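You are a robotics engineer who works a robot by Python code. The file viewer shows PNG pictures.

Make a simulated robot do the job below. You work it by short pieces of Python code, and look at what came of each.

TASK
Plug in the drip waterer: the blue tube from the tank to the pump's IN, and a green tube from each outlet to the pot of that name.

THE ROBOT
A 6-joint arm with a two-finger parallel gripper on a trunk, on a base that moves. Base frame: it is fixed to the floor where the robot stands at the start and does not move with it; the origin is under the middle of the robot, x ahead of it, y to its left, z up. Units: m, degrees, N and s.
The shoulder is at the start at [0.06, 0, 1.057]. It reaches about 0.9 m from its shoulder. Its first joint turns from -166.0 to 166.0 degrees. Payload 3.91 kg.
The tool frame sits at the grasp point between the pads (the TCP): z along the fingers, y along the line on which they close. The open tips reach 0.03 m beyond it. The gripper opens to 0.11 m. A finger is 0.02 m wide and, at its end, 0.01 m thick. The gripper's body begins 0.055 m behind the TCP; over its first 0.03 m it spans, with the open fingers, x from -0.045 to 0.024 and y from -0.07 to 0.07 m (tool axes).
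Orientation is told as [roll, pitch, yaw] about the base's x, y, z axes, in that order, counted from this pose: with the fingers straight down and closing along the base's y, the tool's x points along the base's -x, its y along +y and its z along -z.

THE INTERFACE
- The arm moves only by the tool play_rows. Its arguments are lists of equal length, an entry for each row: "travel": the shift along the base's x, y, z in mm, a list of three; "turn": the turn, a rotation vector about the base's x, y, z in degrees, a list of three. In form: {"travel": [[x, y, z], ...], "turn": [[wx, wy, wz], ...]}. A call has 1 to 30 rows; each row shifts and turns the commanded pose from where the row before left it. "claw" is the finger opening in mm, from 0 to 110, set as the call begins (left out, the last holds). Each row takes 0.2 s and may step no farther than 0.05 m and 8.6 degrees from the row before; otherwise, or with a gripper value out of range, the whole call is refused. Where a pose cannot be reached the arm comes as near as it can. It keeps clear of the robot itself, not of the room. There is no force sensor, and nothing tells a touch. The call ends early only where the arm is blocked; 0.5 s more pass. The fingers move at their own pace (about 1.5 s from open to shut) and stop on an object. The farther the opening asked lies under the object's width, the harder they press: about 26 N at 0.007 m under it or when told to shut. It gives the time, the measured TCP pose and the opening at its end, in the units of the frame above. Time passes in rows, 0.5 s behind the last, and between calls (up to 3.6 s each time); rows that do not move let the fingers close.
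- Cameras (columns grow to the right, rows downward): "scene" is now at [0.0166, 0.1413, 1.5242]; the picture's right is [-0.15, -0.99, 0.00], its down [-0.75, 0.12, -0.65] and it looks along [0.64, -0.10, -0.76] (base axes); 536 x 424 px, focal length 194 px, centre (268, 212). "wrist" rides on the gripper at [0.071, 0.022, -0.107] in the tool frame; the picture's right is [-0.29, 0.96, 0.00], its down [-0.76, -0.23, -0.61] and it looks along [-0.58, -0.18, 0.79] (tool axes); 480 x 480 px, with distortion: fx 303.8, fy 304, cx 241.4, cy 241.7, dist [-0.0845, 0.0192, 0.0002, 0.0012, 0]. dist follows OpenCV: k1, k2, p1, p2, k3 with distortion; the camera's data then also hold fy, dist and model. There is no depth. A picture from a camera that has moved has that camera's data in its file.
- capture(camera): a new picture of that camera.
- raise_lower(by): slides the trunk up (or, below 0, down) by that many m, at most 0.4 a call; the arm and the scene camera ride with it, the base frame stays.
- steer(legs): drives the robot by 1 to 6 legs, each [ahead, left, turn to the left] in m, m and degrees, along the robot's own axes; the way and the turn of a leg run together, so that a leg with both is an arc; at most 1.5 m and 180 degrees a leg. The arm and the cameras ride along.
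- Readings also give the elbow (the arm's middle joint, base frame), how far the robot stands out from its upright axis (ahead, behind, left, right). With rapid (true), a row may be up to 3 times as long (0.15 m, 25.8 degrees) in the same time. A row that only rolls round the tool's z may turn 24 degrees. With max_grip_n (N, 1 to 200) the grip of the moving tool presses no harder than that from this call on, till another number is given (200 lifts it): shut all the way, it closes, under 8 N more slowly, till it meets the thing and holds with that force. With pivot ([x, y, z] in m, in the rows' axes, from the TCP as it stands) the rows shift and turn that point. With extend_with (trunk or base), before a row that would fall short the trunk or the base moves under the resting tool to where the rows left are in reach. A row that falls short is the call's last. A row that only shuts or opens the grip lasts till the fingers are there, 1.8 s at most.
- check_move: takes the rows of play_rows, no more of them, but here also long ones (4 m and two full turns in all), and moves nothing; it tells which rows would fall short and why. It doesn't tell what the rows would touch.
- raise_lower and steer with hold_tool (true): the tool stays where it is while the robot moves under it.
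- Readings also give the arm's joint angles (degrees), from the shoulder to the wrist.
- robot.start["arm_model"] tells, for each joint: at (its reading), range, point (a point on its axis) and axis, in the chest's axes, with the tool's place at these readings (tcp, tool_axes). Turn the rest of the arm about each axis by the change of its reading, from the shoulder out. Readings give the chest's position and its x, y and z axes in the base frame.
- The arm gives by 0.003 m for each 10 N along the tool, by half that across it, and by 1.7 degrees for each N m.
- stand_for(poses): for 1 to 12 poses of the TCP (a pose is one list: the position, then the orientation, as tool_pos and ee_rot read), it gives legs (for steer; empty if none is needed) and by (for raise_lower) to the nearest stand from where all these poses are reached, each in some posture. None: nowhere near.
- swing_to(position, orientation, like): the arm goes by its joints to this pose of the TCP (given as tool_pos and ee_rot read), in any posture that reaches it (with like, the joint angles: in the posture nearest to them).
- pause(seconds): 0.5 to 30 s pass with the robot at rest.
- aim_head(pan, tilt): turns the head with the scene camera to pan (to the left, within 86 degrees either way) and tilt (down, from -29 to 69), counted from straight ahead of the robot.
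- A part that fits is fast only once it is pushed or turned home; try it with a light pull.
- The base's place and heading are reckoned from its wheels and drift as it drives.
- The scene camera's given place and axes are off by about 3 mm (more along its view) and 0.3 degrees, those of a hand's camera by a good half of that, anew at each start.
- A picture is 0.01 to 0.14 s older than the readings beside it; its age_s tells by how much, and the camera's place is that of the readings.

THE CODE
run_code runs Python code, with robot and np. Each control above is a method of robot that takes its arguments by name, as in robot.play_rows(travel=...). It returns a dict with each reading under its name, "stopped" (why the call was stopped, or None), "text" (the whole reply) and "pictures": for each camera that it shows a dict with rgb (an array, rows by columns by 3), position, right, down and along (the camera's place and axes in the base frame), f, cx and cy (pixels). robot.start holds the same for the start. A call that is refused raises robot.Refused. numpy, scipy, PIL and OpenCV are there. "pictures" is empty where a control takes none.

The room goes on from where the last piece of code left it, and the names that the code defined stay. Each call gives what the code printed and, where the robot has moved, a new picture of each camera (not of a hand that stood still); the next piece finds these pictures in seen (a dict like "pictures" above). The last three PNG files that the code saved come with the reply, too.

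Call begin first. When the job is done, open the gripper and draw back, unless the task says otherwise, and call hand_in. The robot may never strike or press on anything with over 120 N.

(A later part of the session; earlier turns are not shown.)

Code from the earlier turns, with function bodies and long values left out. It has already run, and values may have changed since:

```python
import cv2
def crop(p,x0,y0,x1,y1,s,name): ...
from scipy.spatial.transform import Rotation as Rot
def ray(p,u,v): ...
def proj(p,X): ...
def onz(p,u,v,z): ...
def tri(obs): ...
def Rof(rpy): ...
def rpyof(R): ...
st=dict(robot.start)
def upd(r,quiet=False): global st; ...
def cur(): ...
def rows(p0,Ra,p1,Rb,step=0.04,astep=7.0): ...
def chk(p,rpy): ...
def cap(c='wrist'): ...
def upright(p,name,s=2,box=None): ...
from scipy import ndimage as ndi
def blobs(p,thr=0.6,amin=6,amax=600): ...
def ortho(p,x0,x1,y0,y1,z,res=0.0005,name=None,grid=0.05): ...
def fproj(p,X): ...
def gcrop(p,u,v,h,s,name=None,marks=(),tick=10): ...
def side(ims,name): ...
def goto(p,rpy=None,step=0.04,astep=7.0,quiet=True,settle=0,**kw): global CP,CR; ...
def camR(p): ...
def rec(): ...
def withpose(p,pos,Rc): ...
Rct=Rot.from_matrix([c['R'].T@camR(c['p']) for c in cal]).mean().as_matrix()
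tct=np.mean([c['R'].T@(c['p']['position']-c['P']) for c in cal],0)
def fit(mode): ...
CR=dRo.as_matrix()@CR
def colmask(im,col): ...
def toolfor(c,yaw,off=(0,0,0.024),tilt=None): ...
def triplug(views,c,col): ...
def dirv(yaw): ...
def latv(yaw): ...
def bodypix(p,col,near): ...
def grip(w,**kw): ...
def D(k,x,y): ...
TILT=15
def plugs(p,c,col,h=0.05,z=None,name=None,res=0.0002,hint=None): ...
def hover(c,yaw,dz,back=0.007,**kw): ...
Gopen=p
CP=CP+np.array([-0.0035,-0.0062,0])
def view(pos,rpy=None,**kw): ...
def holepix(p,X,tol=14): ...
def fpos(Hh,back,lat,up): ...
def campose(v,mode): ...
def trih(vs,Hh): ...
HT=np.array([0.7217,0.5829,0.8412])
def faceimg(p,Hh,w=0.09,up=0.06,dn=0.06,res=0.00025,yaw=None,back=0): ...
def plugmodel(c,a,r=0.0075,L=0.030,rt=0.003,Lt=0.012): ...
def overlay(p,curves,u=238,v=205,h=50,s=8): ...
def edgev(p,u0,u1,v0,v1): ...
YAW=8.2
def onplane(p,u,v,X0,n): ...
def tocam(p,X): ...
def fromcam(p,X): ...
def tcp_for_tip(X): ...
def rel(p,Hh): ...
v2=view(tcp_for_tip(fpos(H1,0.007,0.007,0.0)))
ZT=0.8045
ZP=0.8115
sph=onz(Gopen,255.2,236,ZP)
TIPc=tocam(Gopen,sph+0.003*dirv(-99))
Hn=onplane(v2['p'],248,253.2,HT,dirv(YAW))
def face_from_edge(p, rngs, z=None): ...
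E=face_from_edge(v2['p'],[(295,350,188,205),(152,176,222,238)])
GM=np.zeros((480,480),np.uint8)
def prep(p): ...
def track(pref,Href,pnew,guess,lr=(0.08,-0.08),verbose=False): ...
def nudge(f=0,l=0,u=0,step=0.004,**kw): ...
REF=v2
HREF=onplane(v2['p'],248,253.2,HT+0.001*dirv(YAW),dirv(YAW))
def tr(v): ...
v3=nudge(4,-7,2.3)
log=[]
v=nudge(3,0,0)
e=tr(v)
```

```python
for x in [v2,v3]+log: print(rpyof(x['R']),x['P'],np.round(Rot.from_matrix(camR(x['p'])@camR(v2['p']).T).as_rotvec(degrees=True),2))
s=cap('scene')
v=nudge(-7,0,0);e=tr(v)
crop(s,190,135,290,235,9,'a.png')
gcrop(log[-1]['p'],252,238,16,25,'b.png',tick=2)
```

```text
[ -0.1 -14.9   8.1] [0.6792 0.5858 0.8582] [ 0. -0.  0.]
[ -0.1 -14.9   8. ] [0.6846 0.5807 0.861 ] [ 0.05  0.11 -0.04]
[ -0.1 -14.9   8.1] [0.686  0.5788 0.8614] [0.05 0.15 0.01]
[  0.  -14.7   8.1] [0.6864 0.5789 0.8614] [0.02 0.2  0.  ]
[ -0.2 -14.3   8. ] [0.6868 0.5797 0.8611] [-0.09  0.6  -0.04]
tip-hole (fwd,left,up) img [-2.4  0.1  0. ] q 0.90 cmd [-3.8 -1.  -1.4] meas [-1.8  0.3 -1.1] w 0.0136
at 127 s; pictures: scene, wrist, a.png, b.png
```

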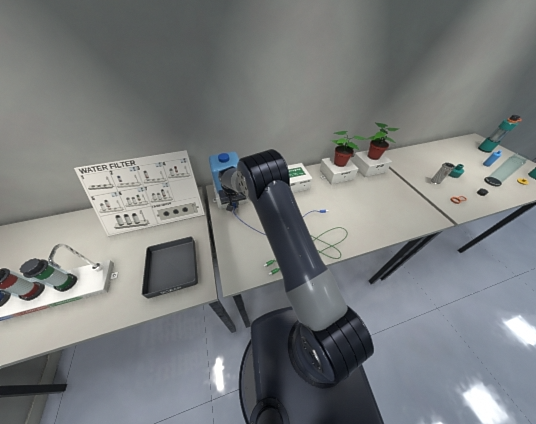

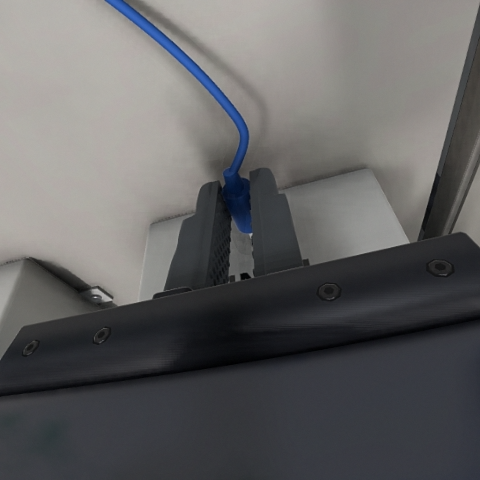

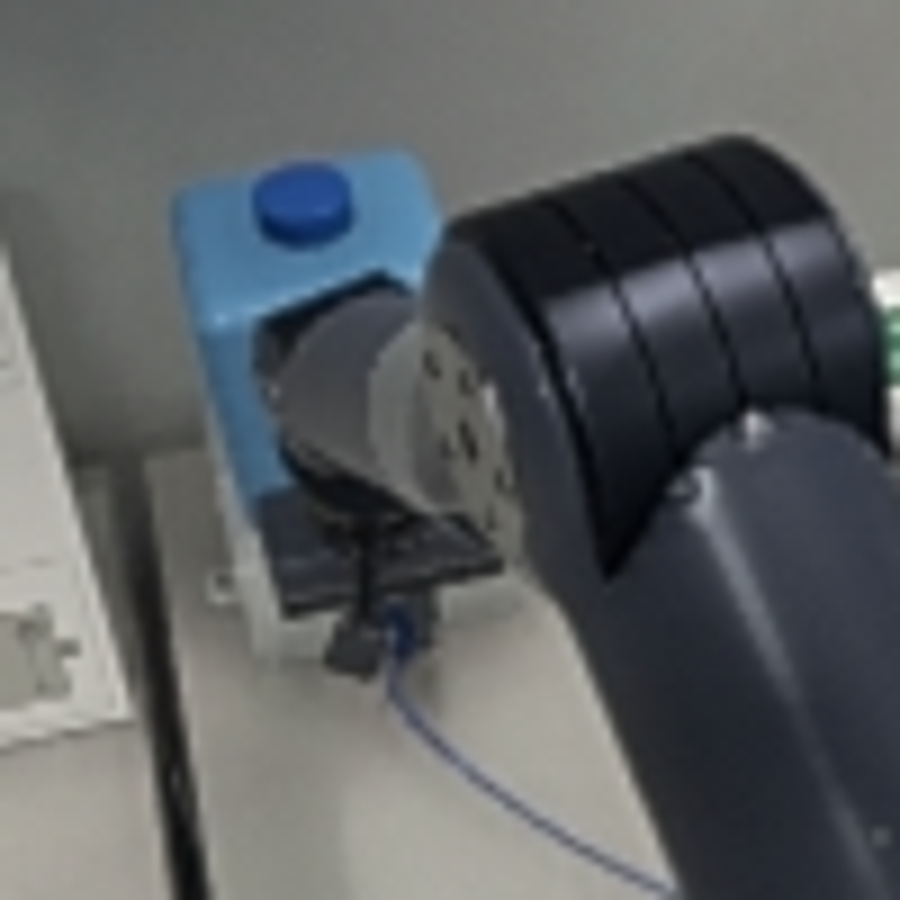

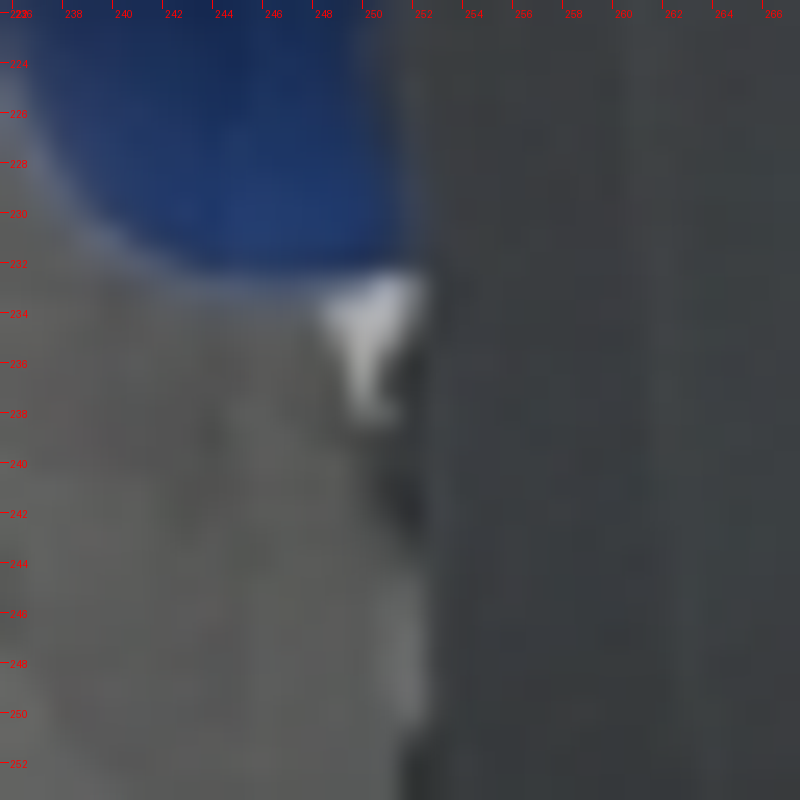

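```python
def trq(v):
    e,q=track(REF['p'],HREF,v['p'],v['P']-REF['P']);return e
def cmdrel():
    d=CP-REF['CP'];return rel(REF['p'],HREF)+np.array([d@dirv(YAW),d@latv(YAW),d[2]])*1000
def poke(lat,up,f0=-1.8,over=3.0):
    c=cmdrel();v=nudge(f0-3.5-c[0],0,0);e=trq(v)
    for it in range(4):
        if abs(e[1]-lat)<0.3 and abs(e[2]-up)<0.3: break
        v=nudge(0.3,lat-e[1],up-e[2]);e=trq(v)
    e0=e;c=cmdrel()
    v=nudge(f0+over-c[0],0,0,step=0.002);e=trq(v)
    print('aim',lat,up,'before',np.round(e0,1),'after',np.round(e,1),'cmd',np.round(cmdrel(),1),'pitch',st['ee_rot'][1]);return v,e
for lat,up in[(-0.5,2.0),(-1.2,1.0),(-0.5,3.0),(0.6,1.8)]:
    v,e=poke(lat,up)
    if e[0]>-0.8: break
gcrop(v['p'],245,225,50,8,'a.png')
```

```text
aim -0.5 2.0 before [-4.3 -0.5  1.9] after [1.  0.6 2.9] cmd [ 1.2 -1.   0.6] pitch -14.9
at 130 s; pictures: scene, wrist, a.png
```

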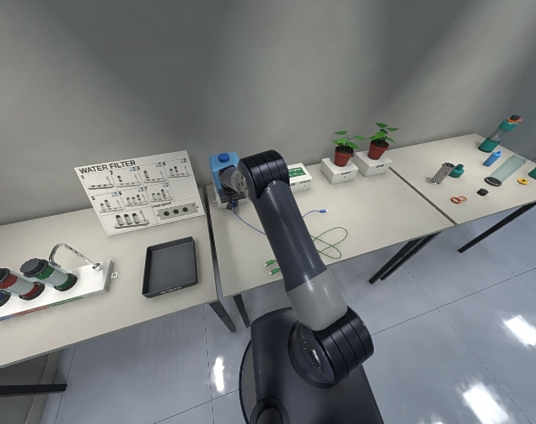

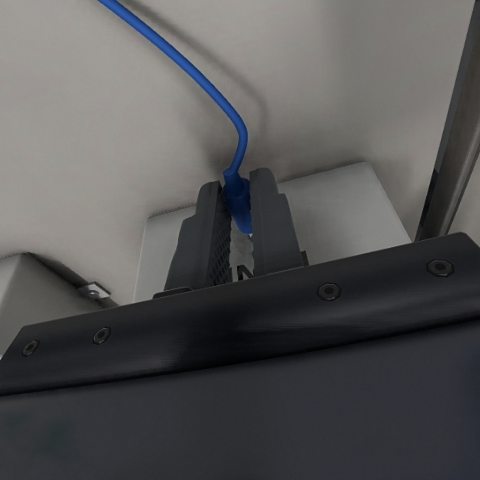

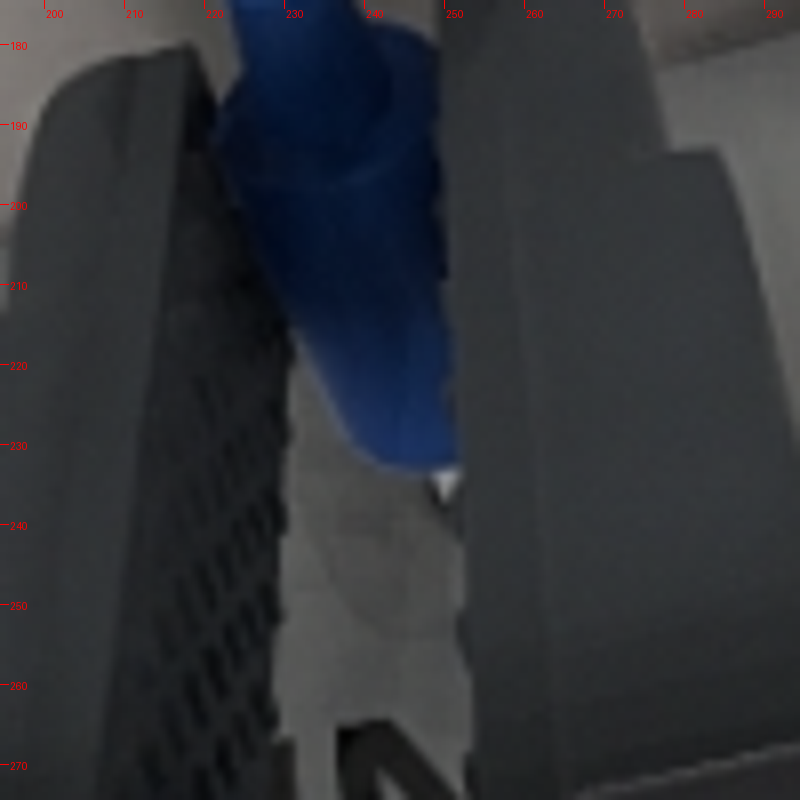

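```python
log=[]
for i in range(3):
    v=nudge(2.7,0,0,step=0.002);e=trq(v);log.append(v);print(np.round(e,1),'cmd',np.round(cmdrel(),1),st['ee_rot'],st['gripper_width'])
    if cmdrel()[0]-e[0]>3: break
side([gcrop(x['p'],245,225,50,5) for x in log],'a.png')
```

```text
[2.8 0.6 3.2] cmd [ 3.9 -1.   0.6] [0.0, -14.9, 8.1] 0.0137
[5.1 0.6 3.1] cmd [ 6.6 -1.   0.6] [-0.1, -14.8, 8.1] 0.0137
[6.4 0.7 2.9] cmd [ 9.3 -1.   0.6] [-0.1, -14.7, 8.1] 0.0137
at 132 s; pictures: scene, wrist, a.png
```

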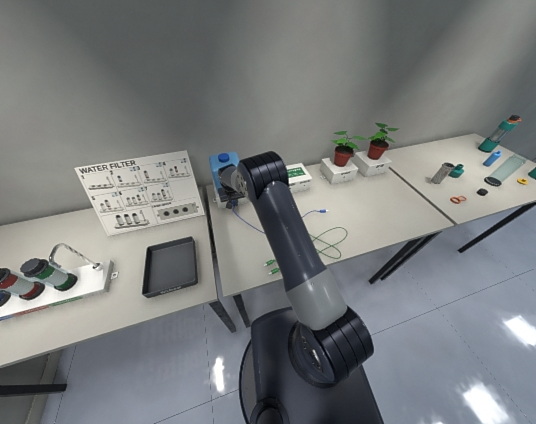

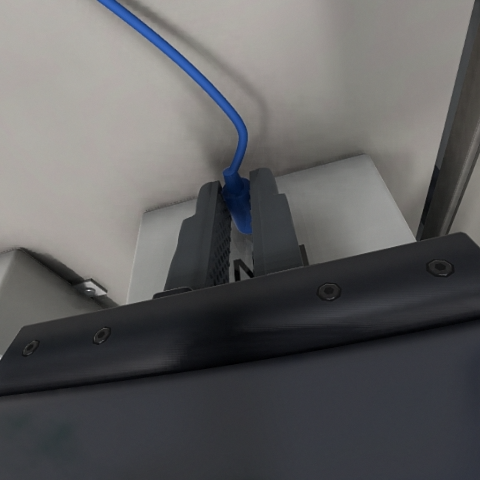

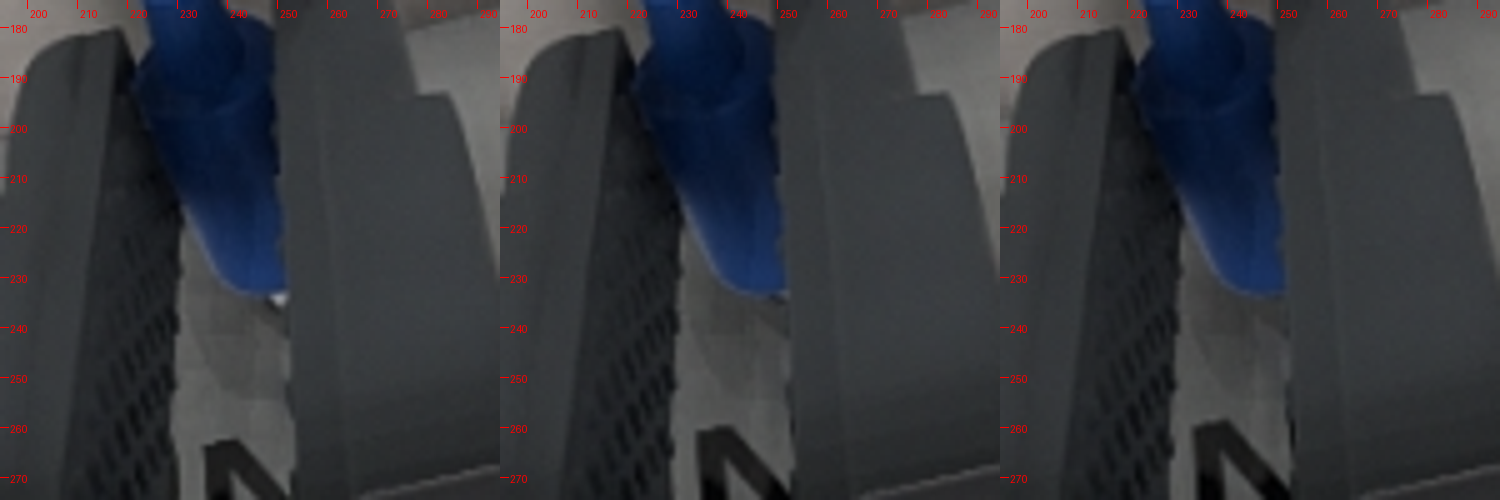

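```python
log=[]
for i in range(4):
    v=nudge(2.0,0,0,step=0.002);e=trq(v);log.append(v);print(np.round(e,1),'cmd',np.round(cmdrel(),1),st['ee_rot'],st['gripper_width'])
    if cmdrel()[0]-e[0]>5: break
side([gcrop(x['p'],245,225,50,4) for x in log],'a.png')
```

```text
[6.9 0.7 3.1] cmd [11.3 -1.   0.6] [0.0, -14.6, 8.2] 0.0137
[9.2 0.7 3.3] cmd [13.3 -1.   0.6] [0.1, -14.6, 8.2] 0.0137
[10.9  0.6  3.3] cmd [15.3 -1.   0.6] [0.0, -14.5, 8.2] 0.0137
[10.8  0.6  3.1] cmd [17.3 -1.   0.6] [-0.1, -14.0, 8.2] 0.0137
at 136 s; pictures: scene, wrist, a.png
```

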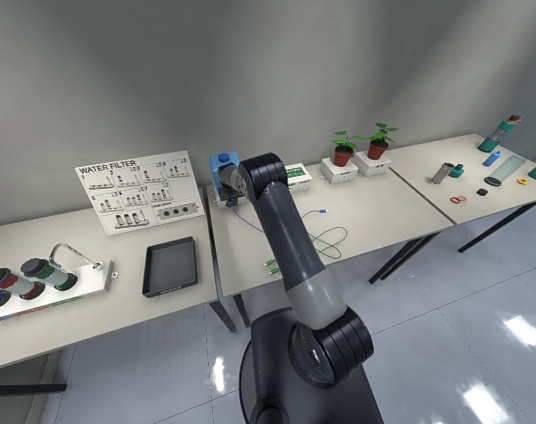

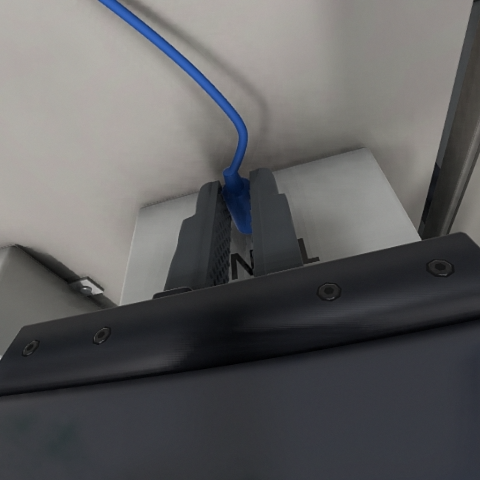

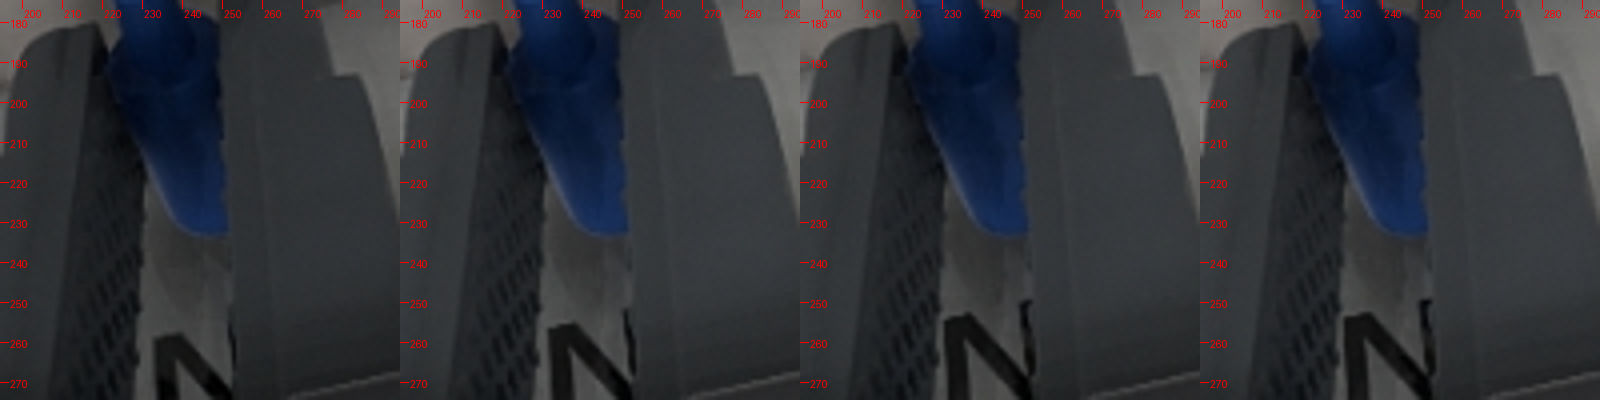

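```python
for f in(-6.0,-2.5):
    v=nudge(f,0,0,step=0.002);e=trq(v);print(np.round(e,1),'cmd',np.round(cmdrel(),1),st['ee_rot'])
v=nudge(4.5,0,0,step=0.002);e=trq(v);print(np.round(e,1),'cmd',np.round(cmdrel(),1),st['ee_rot'])
v=nudge(-2,0,0,step=0.002)
grip(34);pA=cap()
v=nudge(-10,0,35,step=0.01)
v=nudge(-15,-45,10,step=0.02,claw=80)
side([gcrop(pA,245,215,60,5),gcrop(v['p'],300,200,100,3,tick=20)],'a.png')
```

```text
[11.1  0.7  3.3] cmd [11.3 -1.   0.6] [0.0, -14.8, 8.2]
[10.9  0.5  3.9] cmd [ 8.8 -1.   0.6] [0.1, -15.3, 7.8]
[10.7  0.4  3.7] cmd [13.3 -1.   0.6] [0.2, -14.7, 7.9]
t 140.9 pos [0.6995, 0.5811, 0.862] rot [0.0, -14.8, 7.8] w 0.0335 j [-19.6, 63.2, 0.0, 55.3, -3.9, 46.9, 13.8] stop None
at 143 s; pictures: scene, wrist, a.png
```

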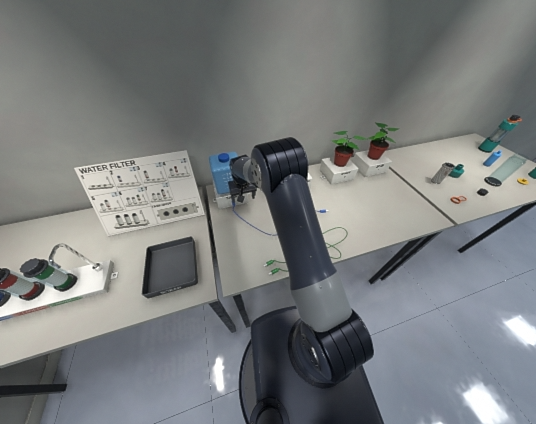

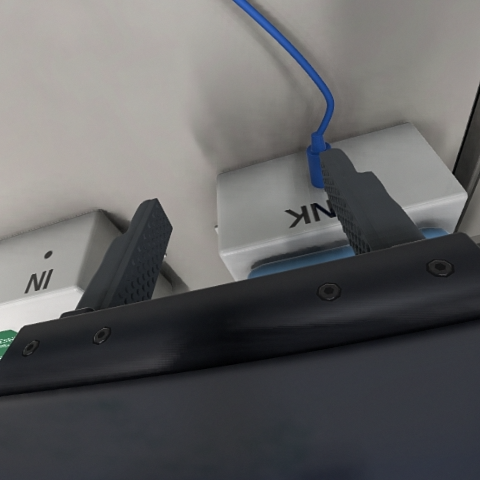

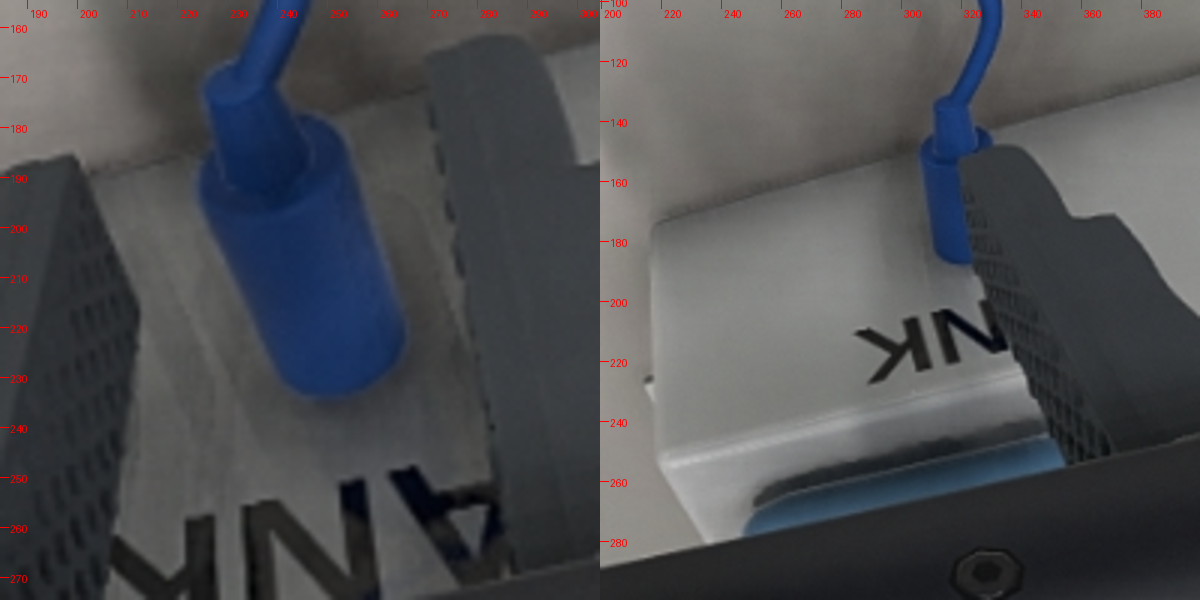

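```python
o=plugs(Gopen,[0.549,-0.244],'b',0.04,hint=-98)[0];print(o)
PLUGt=tct+Rct@tocam(Gopen,o['c']);print('plug centre in tool',PLUGt)
TIP1=TIPc.copy()
s=cap('scene');print(onz(s,322,211,ZP))
def hover(c,yaw,dz,**kw):
    R=Rof([0,-TILT,yaw]);off=PLUGt.copy();off[1]=-0.0005
    P=np.array([c[0],c[1],ZP])-R@off;P[2]=0.833+dz
    goto(P,R,settle=2,**kw);return P,R
goto([0.62,0.45,0.97],[0,-15,-20])
c=onz(s,322,211,ZP)
print(chk([c[0],c[1],0.93],[0,-15,-100]))
P,R=hover(c,-100,0.09,claw=40);p=cap();print(st['joint angles'])
o=plugs(p,c,'b',0.07,name='a.png');print(o)
```

```text
{'c': array([ 0.5502, -0.2449,  0.8115]), 'yaw': -100.5, 'len': 0.0368, 'wid': 0.0148}
plug centre in tool [-0.0024 -0.001   0.0214]
[0.6117 0.1634 0.8115]
every row is in reach
[15.9, 52.3, 0.0, 65.3, -16.8, 61.7, 92.3]
[{'c': array([0.6182, 0.1611, 0.8115]), 'yaw': -94.8, 'len': 0.0331, 'wid': 0.0143}]
at 149 s; pictures: scene, wrist, a.png
```

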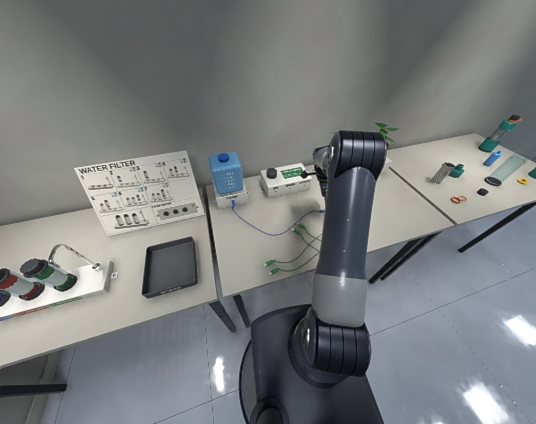

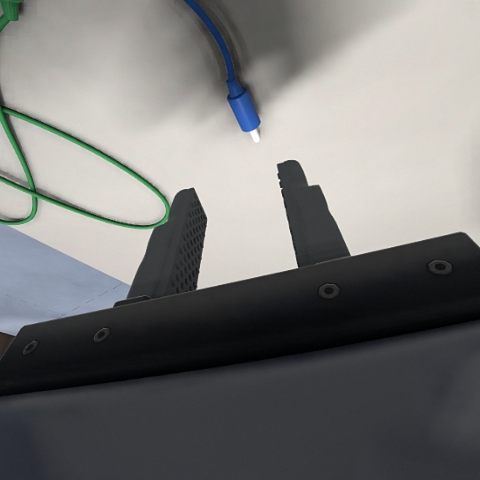

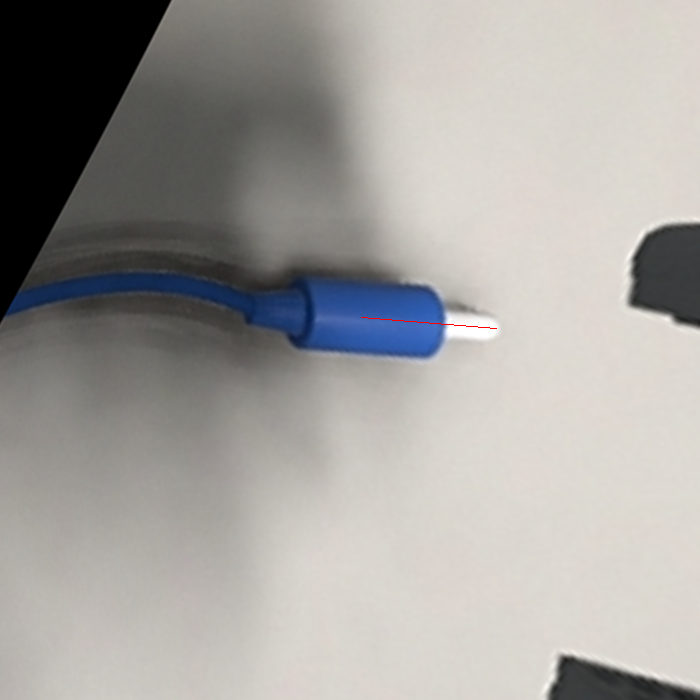

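```python
def approach(c,yaw,col,claw=28):
    P,R=hover(c,yaw,0.025,claw=claw,step=0.025)
    p=cap();o=plugs(p,c,col,0.035,hint=yaw)[0];print('25mm',o)
    yaw=o['yaw']+0.7
    for dz in(0.012,0.004):
        # offset of the plug from where it should be, by the camera
        R=Rof([0,-TILT,yaw]);Pn=p['position']-CR@tct
        off=PLUGt.copy();off[1]=-0.0008
        tgt=o['c']-R@off;d=tgt-Pn
        goto([CP[0]+d[0],CP[1]+d[1],0.833+dz],R,step=0.01,settle=2)
        p=cap();o=plugs(p,o['c'],col,0.035,hint=yaw)[0];print(dz,o,'moved',np.round(d[:2]*1000,1))
    goto([CP[0],CP[1],0.8318],step=0.003,settle=2);p=cap();print(st['tool_pos'],bodypix(p,col,[242,204]))
    return p
G=approach(o[0]['c'],o[0]['yaw'],'b')
side([gcrop(q,240,205,50,6) for q in (Gopen,G)],'a.png')
```

```text
25mm {'c': array([0.6186, 0.1614, 0.8115]), 'yaw': -95.1, 'len': 0.0355, 'wid': 0.0141}
0.012 {'c': array([0.6199, 0.1618, 0.8115]), 'yaw': -94.6, 'len': 0.0365, 'wid': 0.014} moved [-0.8  1.1]
0.004 {'c': array([0.6177, 0.1599, 0.8115]), 'yaw': -94.6, 'len': 0.0373, 'wid': 0.0143} moved [1.5 0.4]
[0.6168, 0.1694, 0.8317] [242.5202 203.8091]
at 152 s; pictures: scene, wrist, a.png
```

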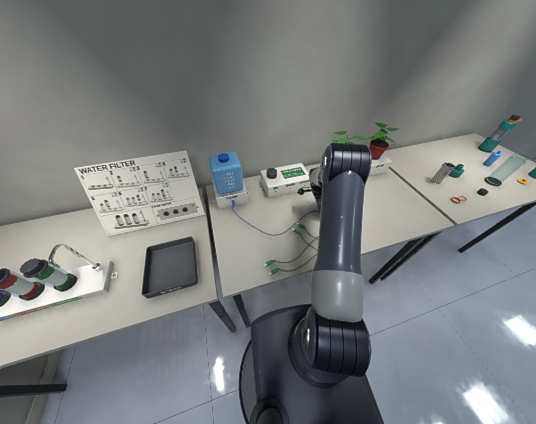

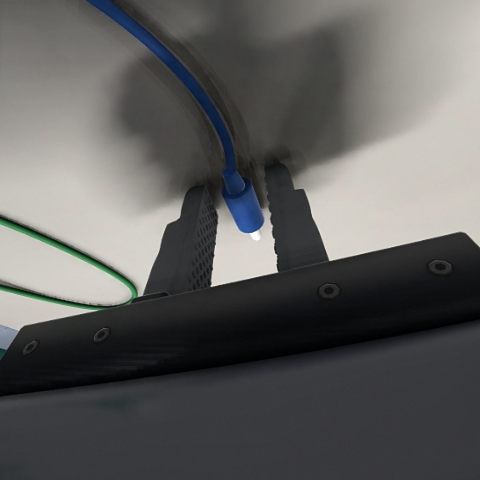

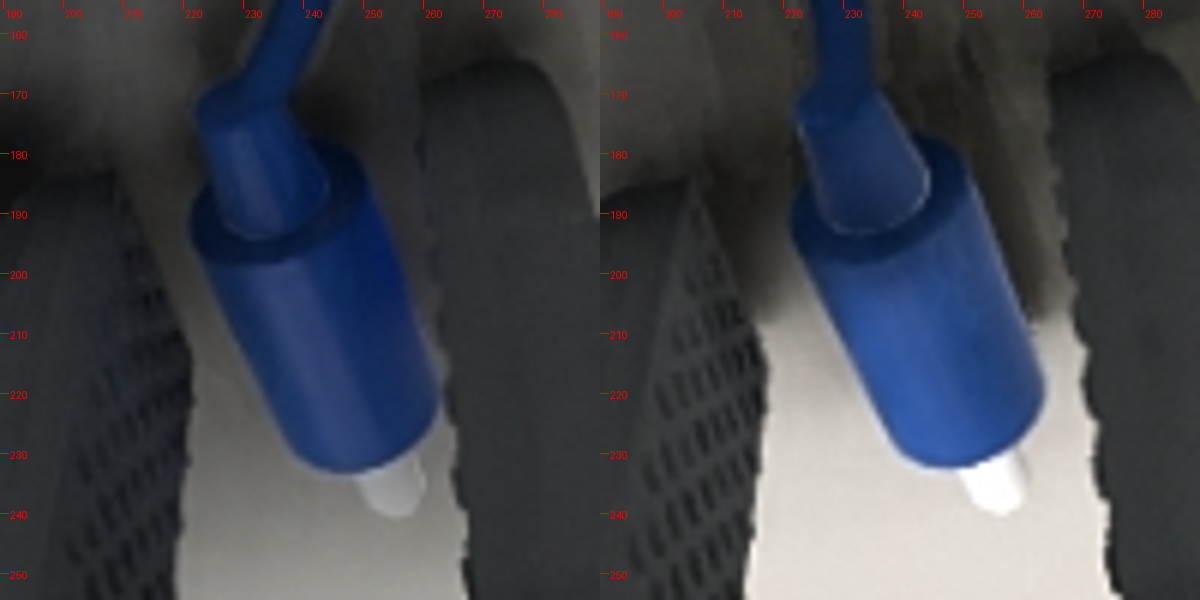

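```python
HELD1=v3['p']
def closelift():
    grip(0);goto([CP[0],CP[1],0.838],step=0.002,settle=1);goto([CP[0],CP[1],0.86],step=0.008,settle=1,quiet=False);return cap()
Hd=closelift()
if st['gripper_width']>0.012:
    goto([0.62,0.22,0.96],[0,-15,-85],step=0.02,astep=5)
    goto([0.58,0.42,1.04],[0,-15,-10],step=0.02,astep=5)
    goto([0.60,0.44,0.95],[0,-15,YAW],step=0.02,astep=5)
    goto([0.66,0.38,0.90],[0,-15,YAW],step=0.02,astep=5,settle=2,quiet=False)
    p=cap()
    side([gcrop(q,240,205,50,5) for q in (HELD1,Hd,p)],'a.png')
    crop(cap('scene'),200,150,380,290,5,'b.png')
```

```text
t 153.1 pos [0.6165, 0.1695, 0.8317] rot [-0.1, -14.9, -94.9] w 0.0137 j [15.9, 61.5, 0.0, 65.8, -18.8, 51.2, 90.3] stop None
t 155.5 pos [0.6182, 0.1704, 0.8581] rot [0.1, -14.8, -94.9] w 0.0137 j [15.9, 58.5, 0.0, 65.8, -18.1, 53.9, 89.2] stop None
t 163.4 pos [0.659, 0.379, 0.8975] rot [-0.1, -15.2, 7.5] w 0.0137 j [0.3, 49.9, 0.0, 75.2, 3.2, 39.8, -10.3] stop None
at 163 s; pictures: scene, wrist, a.png, b.png
```

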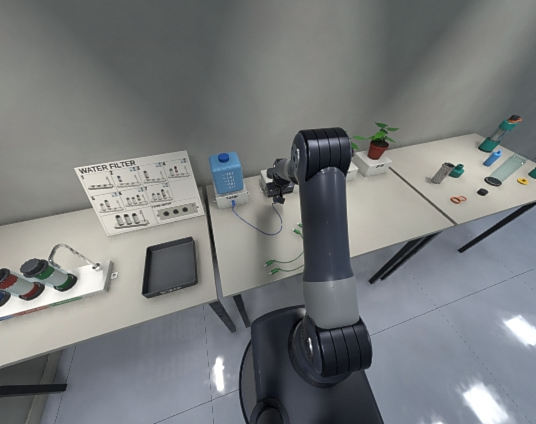

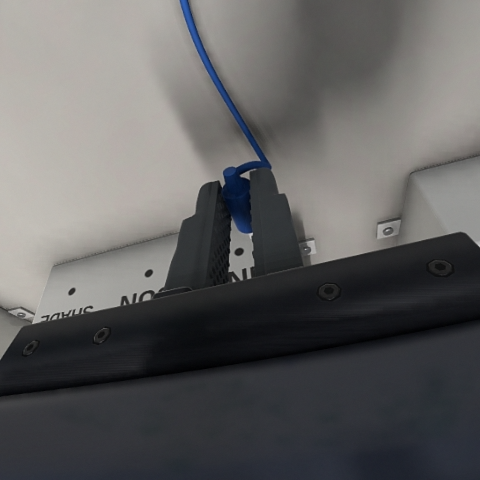

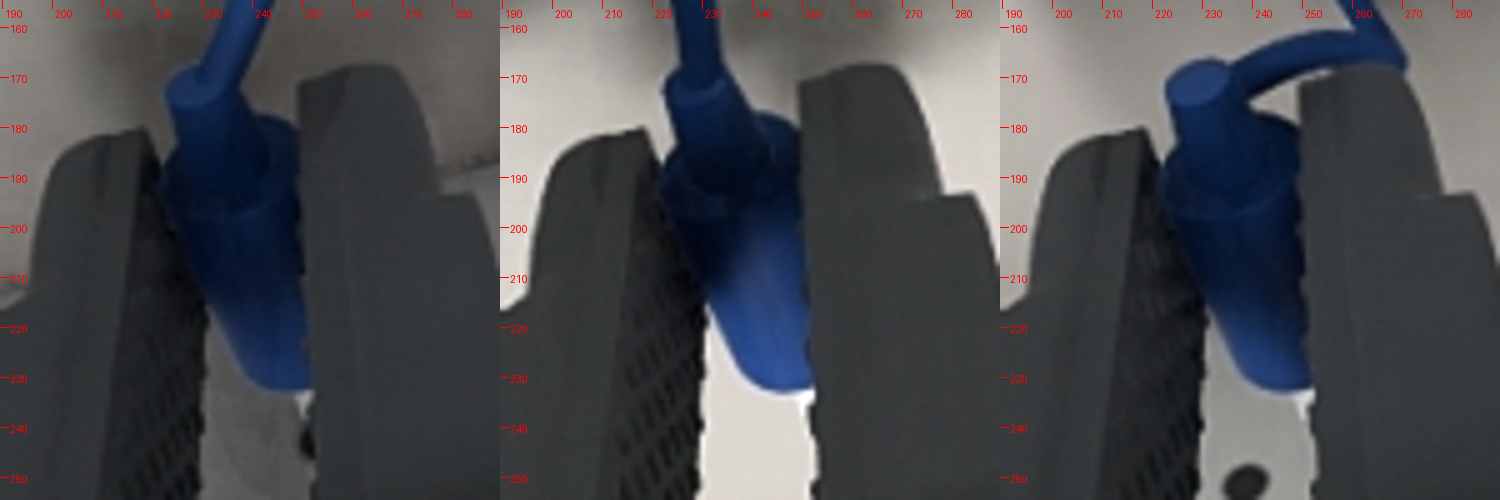

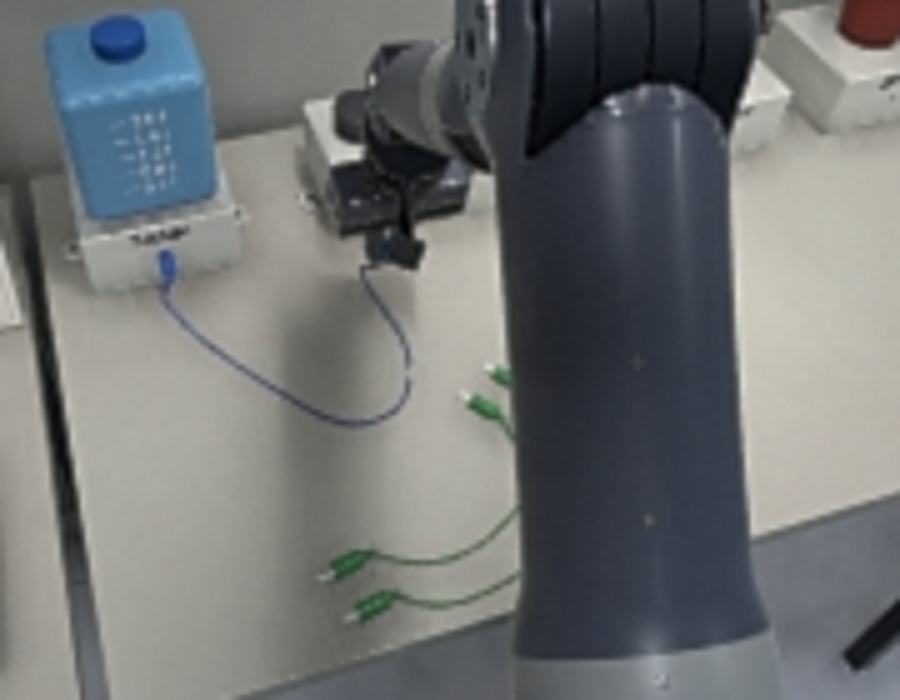

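```python
print([(b[:3],onz(p,b[0],b[1],0.841)) for b in blobs(p,amin=12)])
TIPc=TIP1+Rct.T@Rof([0,-TILT,0]).T@np.array([0.0018,-0.0006,-0.0028]);print(TIPc,fproj(p,fromcam(p,TIPc)))
HI=onz(p,238.7,251,0.841);print(HI)
vs=[]
for b,l,u in[(0.03,-0.05,0.02),(0.025,-0.035,0.008),(0.025,0.075,0.025)]:
    v=view(tcp_for_tip(fpos(HI,b,l,u)));vs.append(v);print(holepix(v['p'],HI),[(onz(v['p'],b[0],b[1],0.841)) for b in blobs(v['p'],amin=30)])
T=trih(vs,HI)
side([gcrop(v['p'],240,220,160,1,tick=50) for v in vs],'a.png')
```

```text
[((np.float64(238.7), np.float64(251.37), 55), array([0.754 , 0.3663, 0.841 ])), ((np.float64(243.69), np.float64(270.73), 17), array([0.783 , 0.3659, 0.841 ])), ((np.float64(148.36), np.float64(272.87), 42), array([0.7649, 0.2872, 0.841 ])), ((np.float64(71.4), np.float64(291.07), 31), array([0.7757, 0.2081, 0.841 ])), ((np.float64(134.36), np.float64(295.82), 15), array([0.799 , 0.2589, 0.841 ])), ((np.float64(123.76), np.float64(299.03), 33), array([0.8023, 0.2466, 0.841 ]))]
[ 0.008  -0.0024  0.1705] [[255.6626 237.4753]]
[0.7535 0.3664 0.841 ]
((np.float64(337.3), np.float64(224.38), 83, np.int64(12), np.int64(9)), array([340.8349, 225.335 ])) [array([0.7519, 0.3639, 0.841 ]), array([0.7797, 0.3755, 0.841 ]), array([0.774 , 0.2064, 0.841 ])]
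((np.float64(316.7), np.float64(240.79), 91, np.int64(12), np.int64(10)), array([320.2536, 241.078 ])) [array([0.7526, 0.3641, 0.841 ]), array([0.7744, 0.2067, 0.841 ])]
((np.float64(162.49), np.float64(257.6), 54, np.int64(10), np.int64(8)), array([162.2371, 258.4839])) [array([0.7525, 0.367 , 0.841 ]), array([0.7633, 0.2881, 0.841 ])]
cam [0.7565 0.3651 0.8378] [[-0.1, 0.6], [0.2, -0.5], [-0.1, -0.1]]
meas [0.7519 0.3649 0.8406] [[-0.7, -1.2], [0.7, 1.1], [0.1, 0.2]]
cmd [0.7571 0.3664 0.8401] [[-0.7, 1.1], [1.0, -0.4], [-0.3, -0.7]]
at 167 s; pictures: scene, wrist, a.png
```

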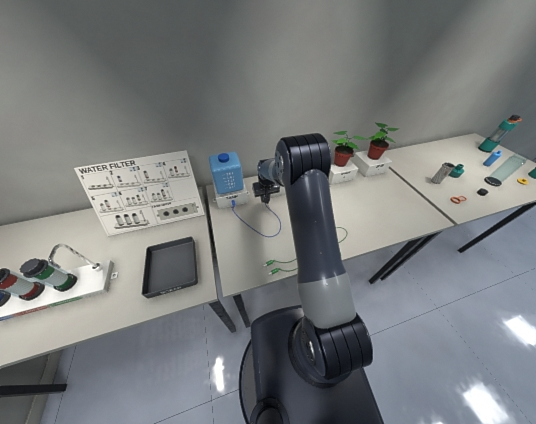

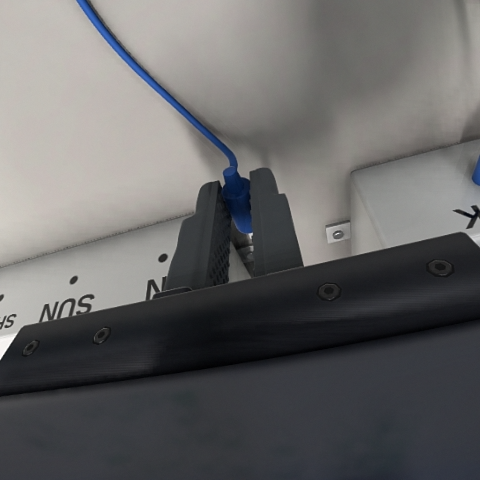

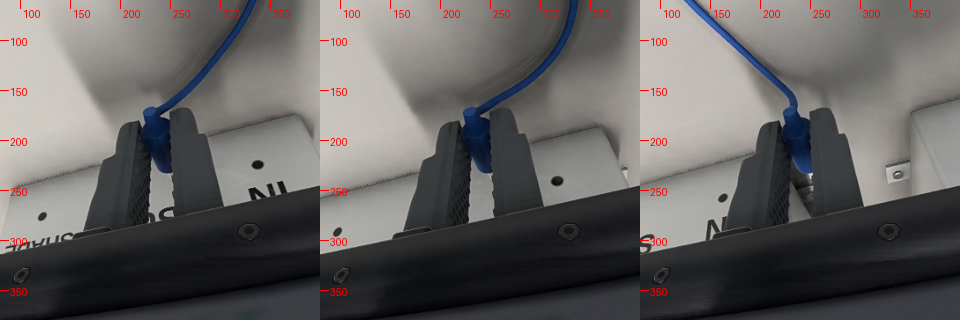

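```python
YAW=8.0;HI=np.array([0.753,0.3652,0.841])
def holefit(p,X):
    e=fproj(p,X)[0];rgb=np.array(p['rgb']).astype(float);g=rgb.mean(2)
    u0,v0=int(e[0])-14,int(e[1])-12;w=g[v0:v0+25,u0:u0+29]
    reg=np.zeros((480,480),np.uint8);cv2.fillPoly(reg,[np.array([(231,236),(250,236),(251,275),(230,279)])],1);reg=reg[v0:v0+25,u0:u0+29]>0
    bg=np.percentile(w[reg],75);lo=np.percentile(w[reg],4)
    L,n=ndi.label((w<(bg+lo)/2)&reg);i=1+np.argmax([(L==k).sum() for k in range(1,n+1)])
    m=ndi.binary_dilation(L==i,iterations=1)&reg;wt=np.clip((bg-w)/(bg-lo),0,1)*m
    cy,cx=ndi.center_of_mass(wt);return cx+u0,cy+v0,wt.sum()
def setref(Hh,lr):
    global REF,HREF,LR
    view(tcp_for_tip(fpos(Hh,0.02,0.012,0.003)),[0,-TILT,YAW])
    REF=view(tcp_for_tip(fpos(Hh,0.008,0.0105,0.001)));LR=lr
    u,v_,a=holefit(REF['p'],Hh);HREF=onplane(REF['p'],u,v_,Hh,dirv(YAW))
    print('hole px',u,v_,a,'HREF',HREF,'rel',rel(REF['p'],HREF))
    return gcrop(REF['p'],245,235,40,8,marks=[(u,v_),(*fproj(REF['p'],fromcam(REF['p'],TIPc))[0],(255,255,0))])
def trq(v):
    e,q=track(REF['p'],HREF,v['p'],v['P']-REF['P'],lr=LR);d=v['P']-REF['P']
    m=rel(REF['p'],HREF)+np.array([d@dirv(YAW),d@latv(YAW),d[2]])*1000
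    print('  img',np.round(e,1),'q %.2f'%q,'meas',np.round(m,1),'cmd',np.round(cmdrel(),1),'rot',st['ee_rot'],st['gripper_width'])
    return e
setref(HI,(0.045,-0.12)).save('a.png')
```

```text
hole px 246.27885715952087 248.84850583595178 79.56322505800466 HREF [0.7531 0.3642 0.8403] rel [-10.1058   8.3027   1.4531]
at 169 s; pictures: scene, wrist, a.png
```

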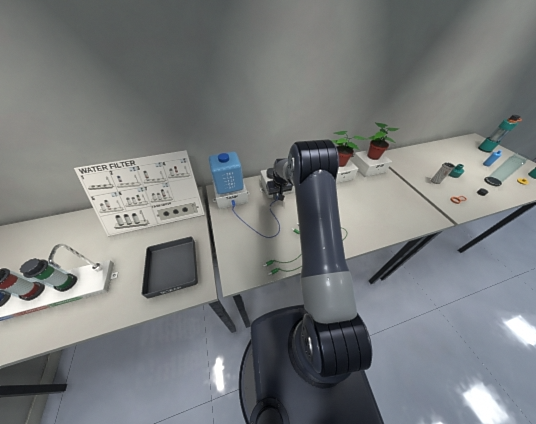

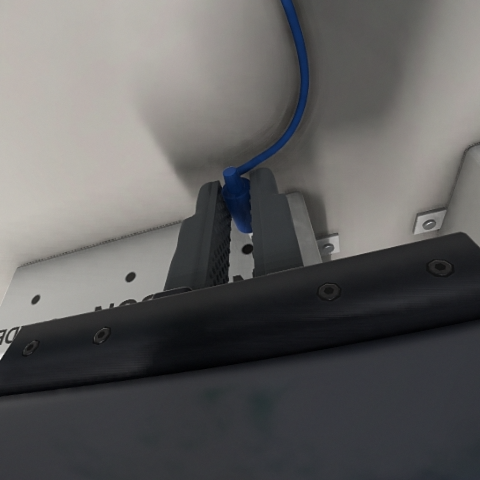

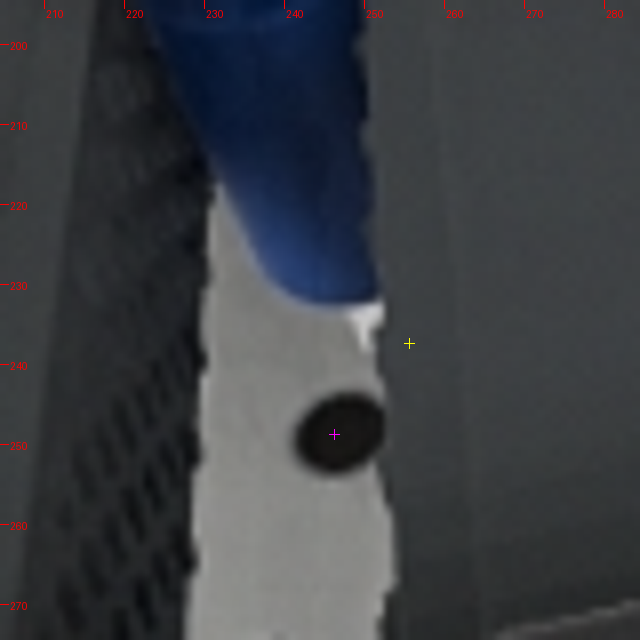

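```python
HREF=onplane(REF['p'],247.0,248.6,HI,dirv(YAW))
def align(lat=0,up=0,f=-4.0,tol=0.45):
    e=trq(nudge(0,0,0)) if np.linalg.norm(CP-REF['CP'])>1e-6 else rel(REF['p'],HREF)
    for it in range(5):
        g=1.0 if it<2 else 0.8
        v=nudge(np.clip(f-e[0],-6,6) if it==0 or abs(f-e[0])>1.5 else 0,g*(lat-e[1]),g*(up-e[2]));e=trq(v)
        if abs(e[1]-lat)<tol and abs(e[2]-up)<tol and abs(f-e[0])<1.6: break
    return v,e
def feed(steps,lim=4.0):
    global log
    log=[];e=trq(nudge(0,0,0));lag0=cmdrel()[0]-e[0]
    for s in steps:
        v=nudge(s,0,0,step=0.002);e=trq(v);log.append(v)
        if cmdrel()[0]-e[0]-lag0>lim: print('stalled');break
    return v,e
v,e=align()
v,e=feed([3,2.5,2.5],lim=2.5)
side([gcrop(x['p'],245,225,50,5) for x in log],'a.png')
```

```text
img [-3.9  1.6  0.1] q 0.95 meas [-3.7  0.5 -1. ] cmd [-4.1 -0.   0. ] rot [0.0, -15.1, 7.5] 0.0137
  img [-3.4 -0.3 -0.8] q 0.95 meas [-2.6 -1.4 -3. ] cmd [-4.1 -1.6 -0.1] rot [0.0, -15.0, 7.5] 0.0137
  img [-3.4  0.2  0.5] q 0.94 meas [-1.3 -1.6 -1.7] cmd [-4.1 -1.3  0.6] rot [0.0, -15.1, 7.6] 0.0137
  img [-3.  -0.  -0.5] q 0.95 meas [-2.4 -1.5 -2.3] cmd [-4.1 -1.5  0.2] rot [0.0, -15.0, 7.6] 0.0137
  img [-3.   0.4 -0.4] q 0.95 meas [-2.5 -1.  -2.2] cmd [-4.1 -1.5  0.6] rot [0.0, -15.1, 7.6] 0.0137
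  img [-3.   0.4 -0.4] q 0.95 meas [-2.5 -1.1 -2.2] cmd [-4.1 -1.5  0.6] rot [0.0, -15.1, 7.6] 0.0137
  img [-0.7  0.7 -0.4] q 0.93 meas [-0.2 -1.8 -1. ] cmd [-1.1 -1.5  0.6] rot [0.0, -15.0, 7.6] 0.0137
  img [1.8 0.6 0.4] q 0.91 meas [ 1.9 -1.4 -0.6] cmd [ 1.4 -1.5  0.6] rot [0.0, -15.1, 7.5] 0.0137
  img [3.  0.6 0.3] q 0.91 meas [ 3.6 -0.5 -1.8] cmd [ 3.9 -1.5  0.6] rot [0.0, -15.1, 7.5] 0.0137
at 177 s; pictures: scene, wrist, a.png
```

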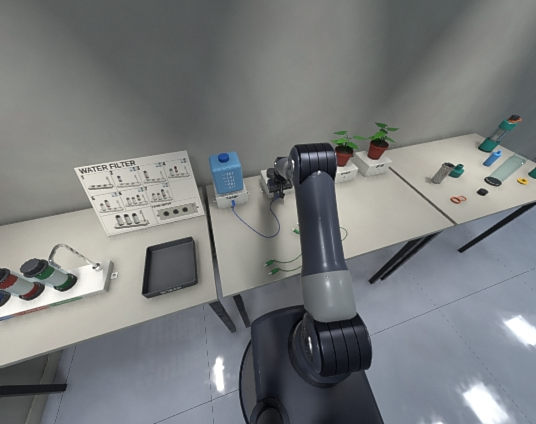

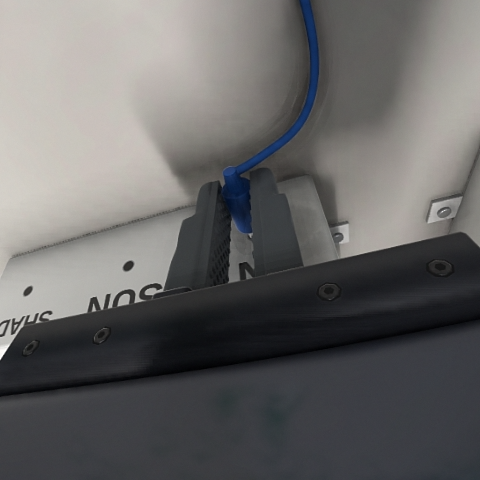

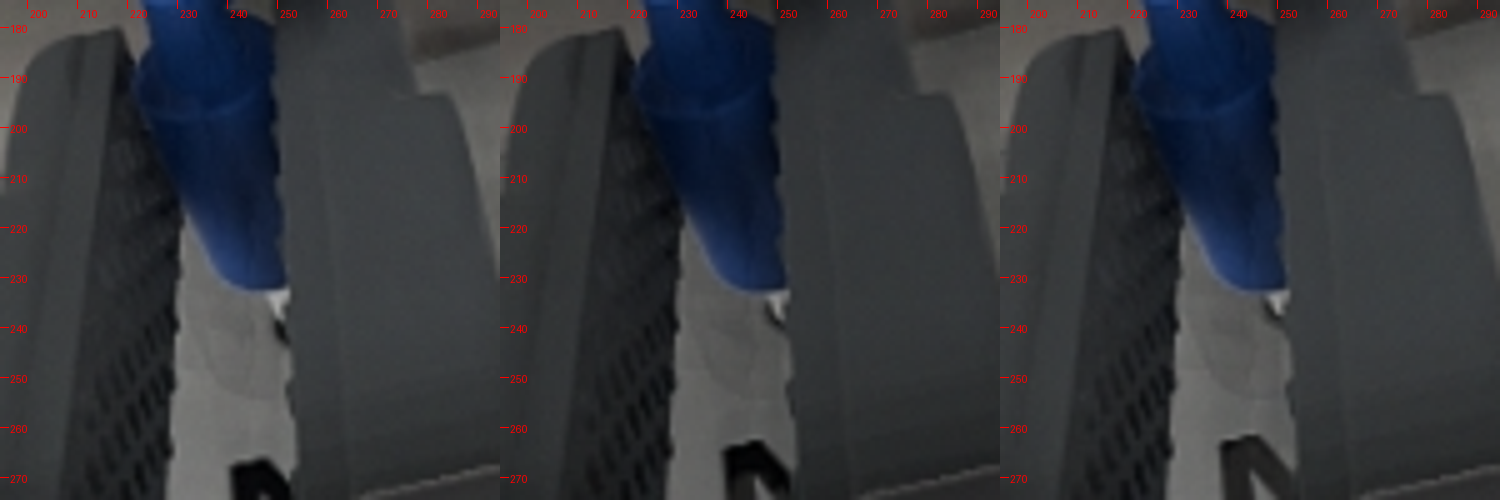

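```python
def home(maxlag=6.3):
    global log
    log=[]
    for i in range(12):
        v=nudge(2.0,0,0,step=0.002);e=trq(v);log.append(v)
        if cmdrel()[0]-e[0]>maxlag-1: break
    return v,e
v,e=home()
side([gcrop(x['p'],245,225,50,4) for x in log[-4:]],'a.png')
```

```text
img [5.3 0.6 0.3] q 0.91 meas [ 6.1 -1.4 -0.2] cmd [ 5.9 -1.5  0.6] rot [0.0, -14.9, 7.6] 0.0137
  img [7.  0.6 0.3] q 0.91 meas [ 7.7 -1.2 -1.8] cmd [ 7.9 -1.5  0.6] rot [0.0, -15.0, 7.6] 0.0137
  img [7.8 0.6 0.4] q 0.90 meas [ 9.9 -1.2 -1.6] cmd [ 9.9 -1.5  0.6] rot [-0.1, -14.8, 7.8] 0.0137
  img [8.4 0.6 0.4] q 0.91 meas [ 9.8 -0.9 -0.2] cmd [11.9 -1.5  0.6] rot [0.0, -14.6, 7.5] 0.0137
  img [11.1  0.6  0.5] q 0.93 meas [13.1 -1.2  0.1] cmd [13.9 -1.5  0.6] rot [0.0, -14.6, 7.6] 0.0137
  img [12.8  0.5  0.4] q 0.93 meas [14.6 -2.7  0.6] cmd [15.9 -1.5  0.6] rot [0.1, -14.5, 7.6] 0.0137
  img [13.4  0.6  0.4] q 0.94 meas [14.7 -2.8 -1.6] cmd [17.9 -1.5  0.6] rot [0.1, -14.6, 7.7] 0.0137
  img [13.4  0.6  0.5] q 0.93 meas [14.9 -2.8 -1.4] cmd [19.9 -1.5  0.6] rot [0.1, -14.1, 7.7] 0.0137
at 184 s; pictures: scene, wrist, a.png
```

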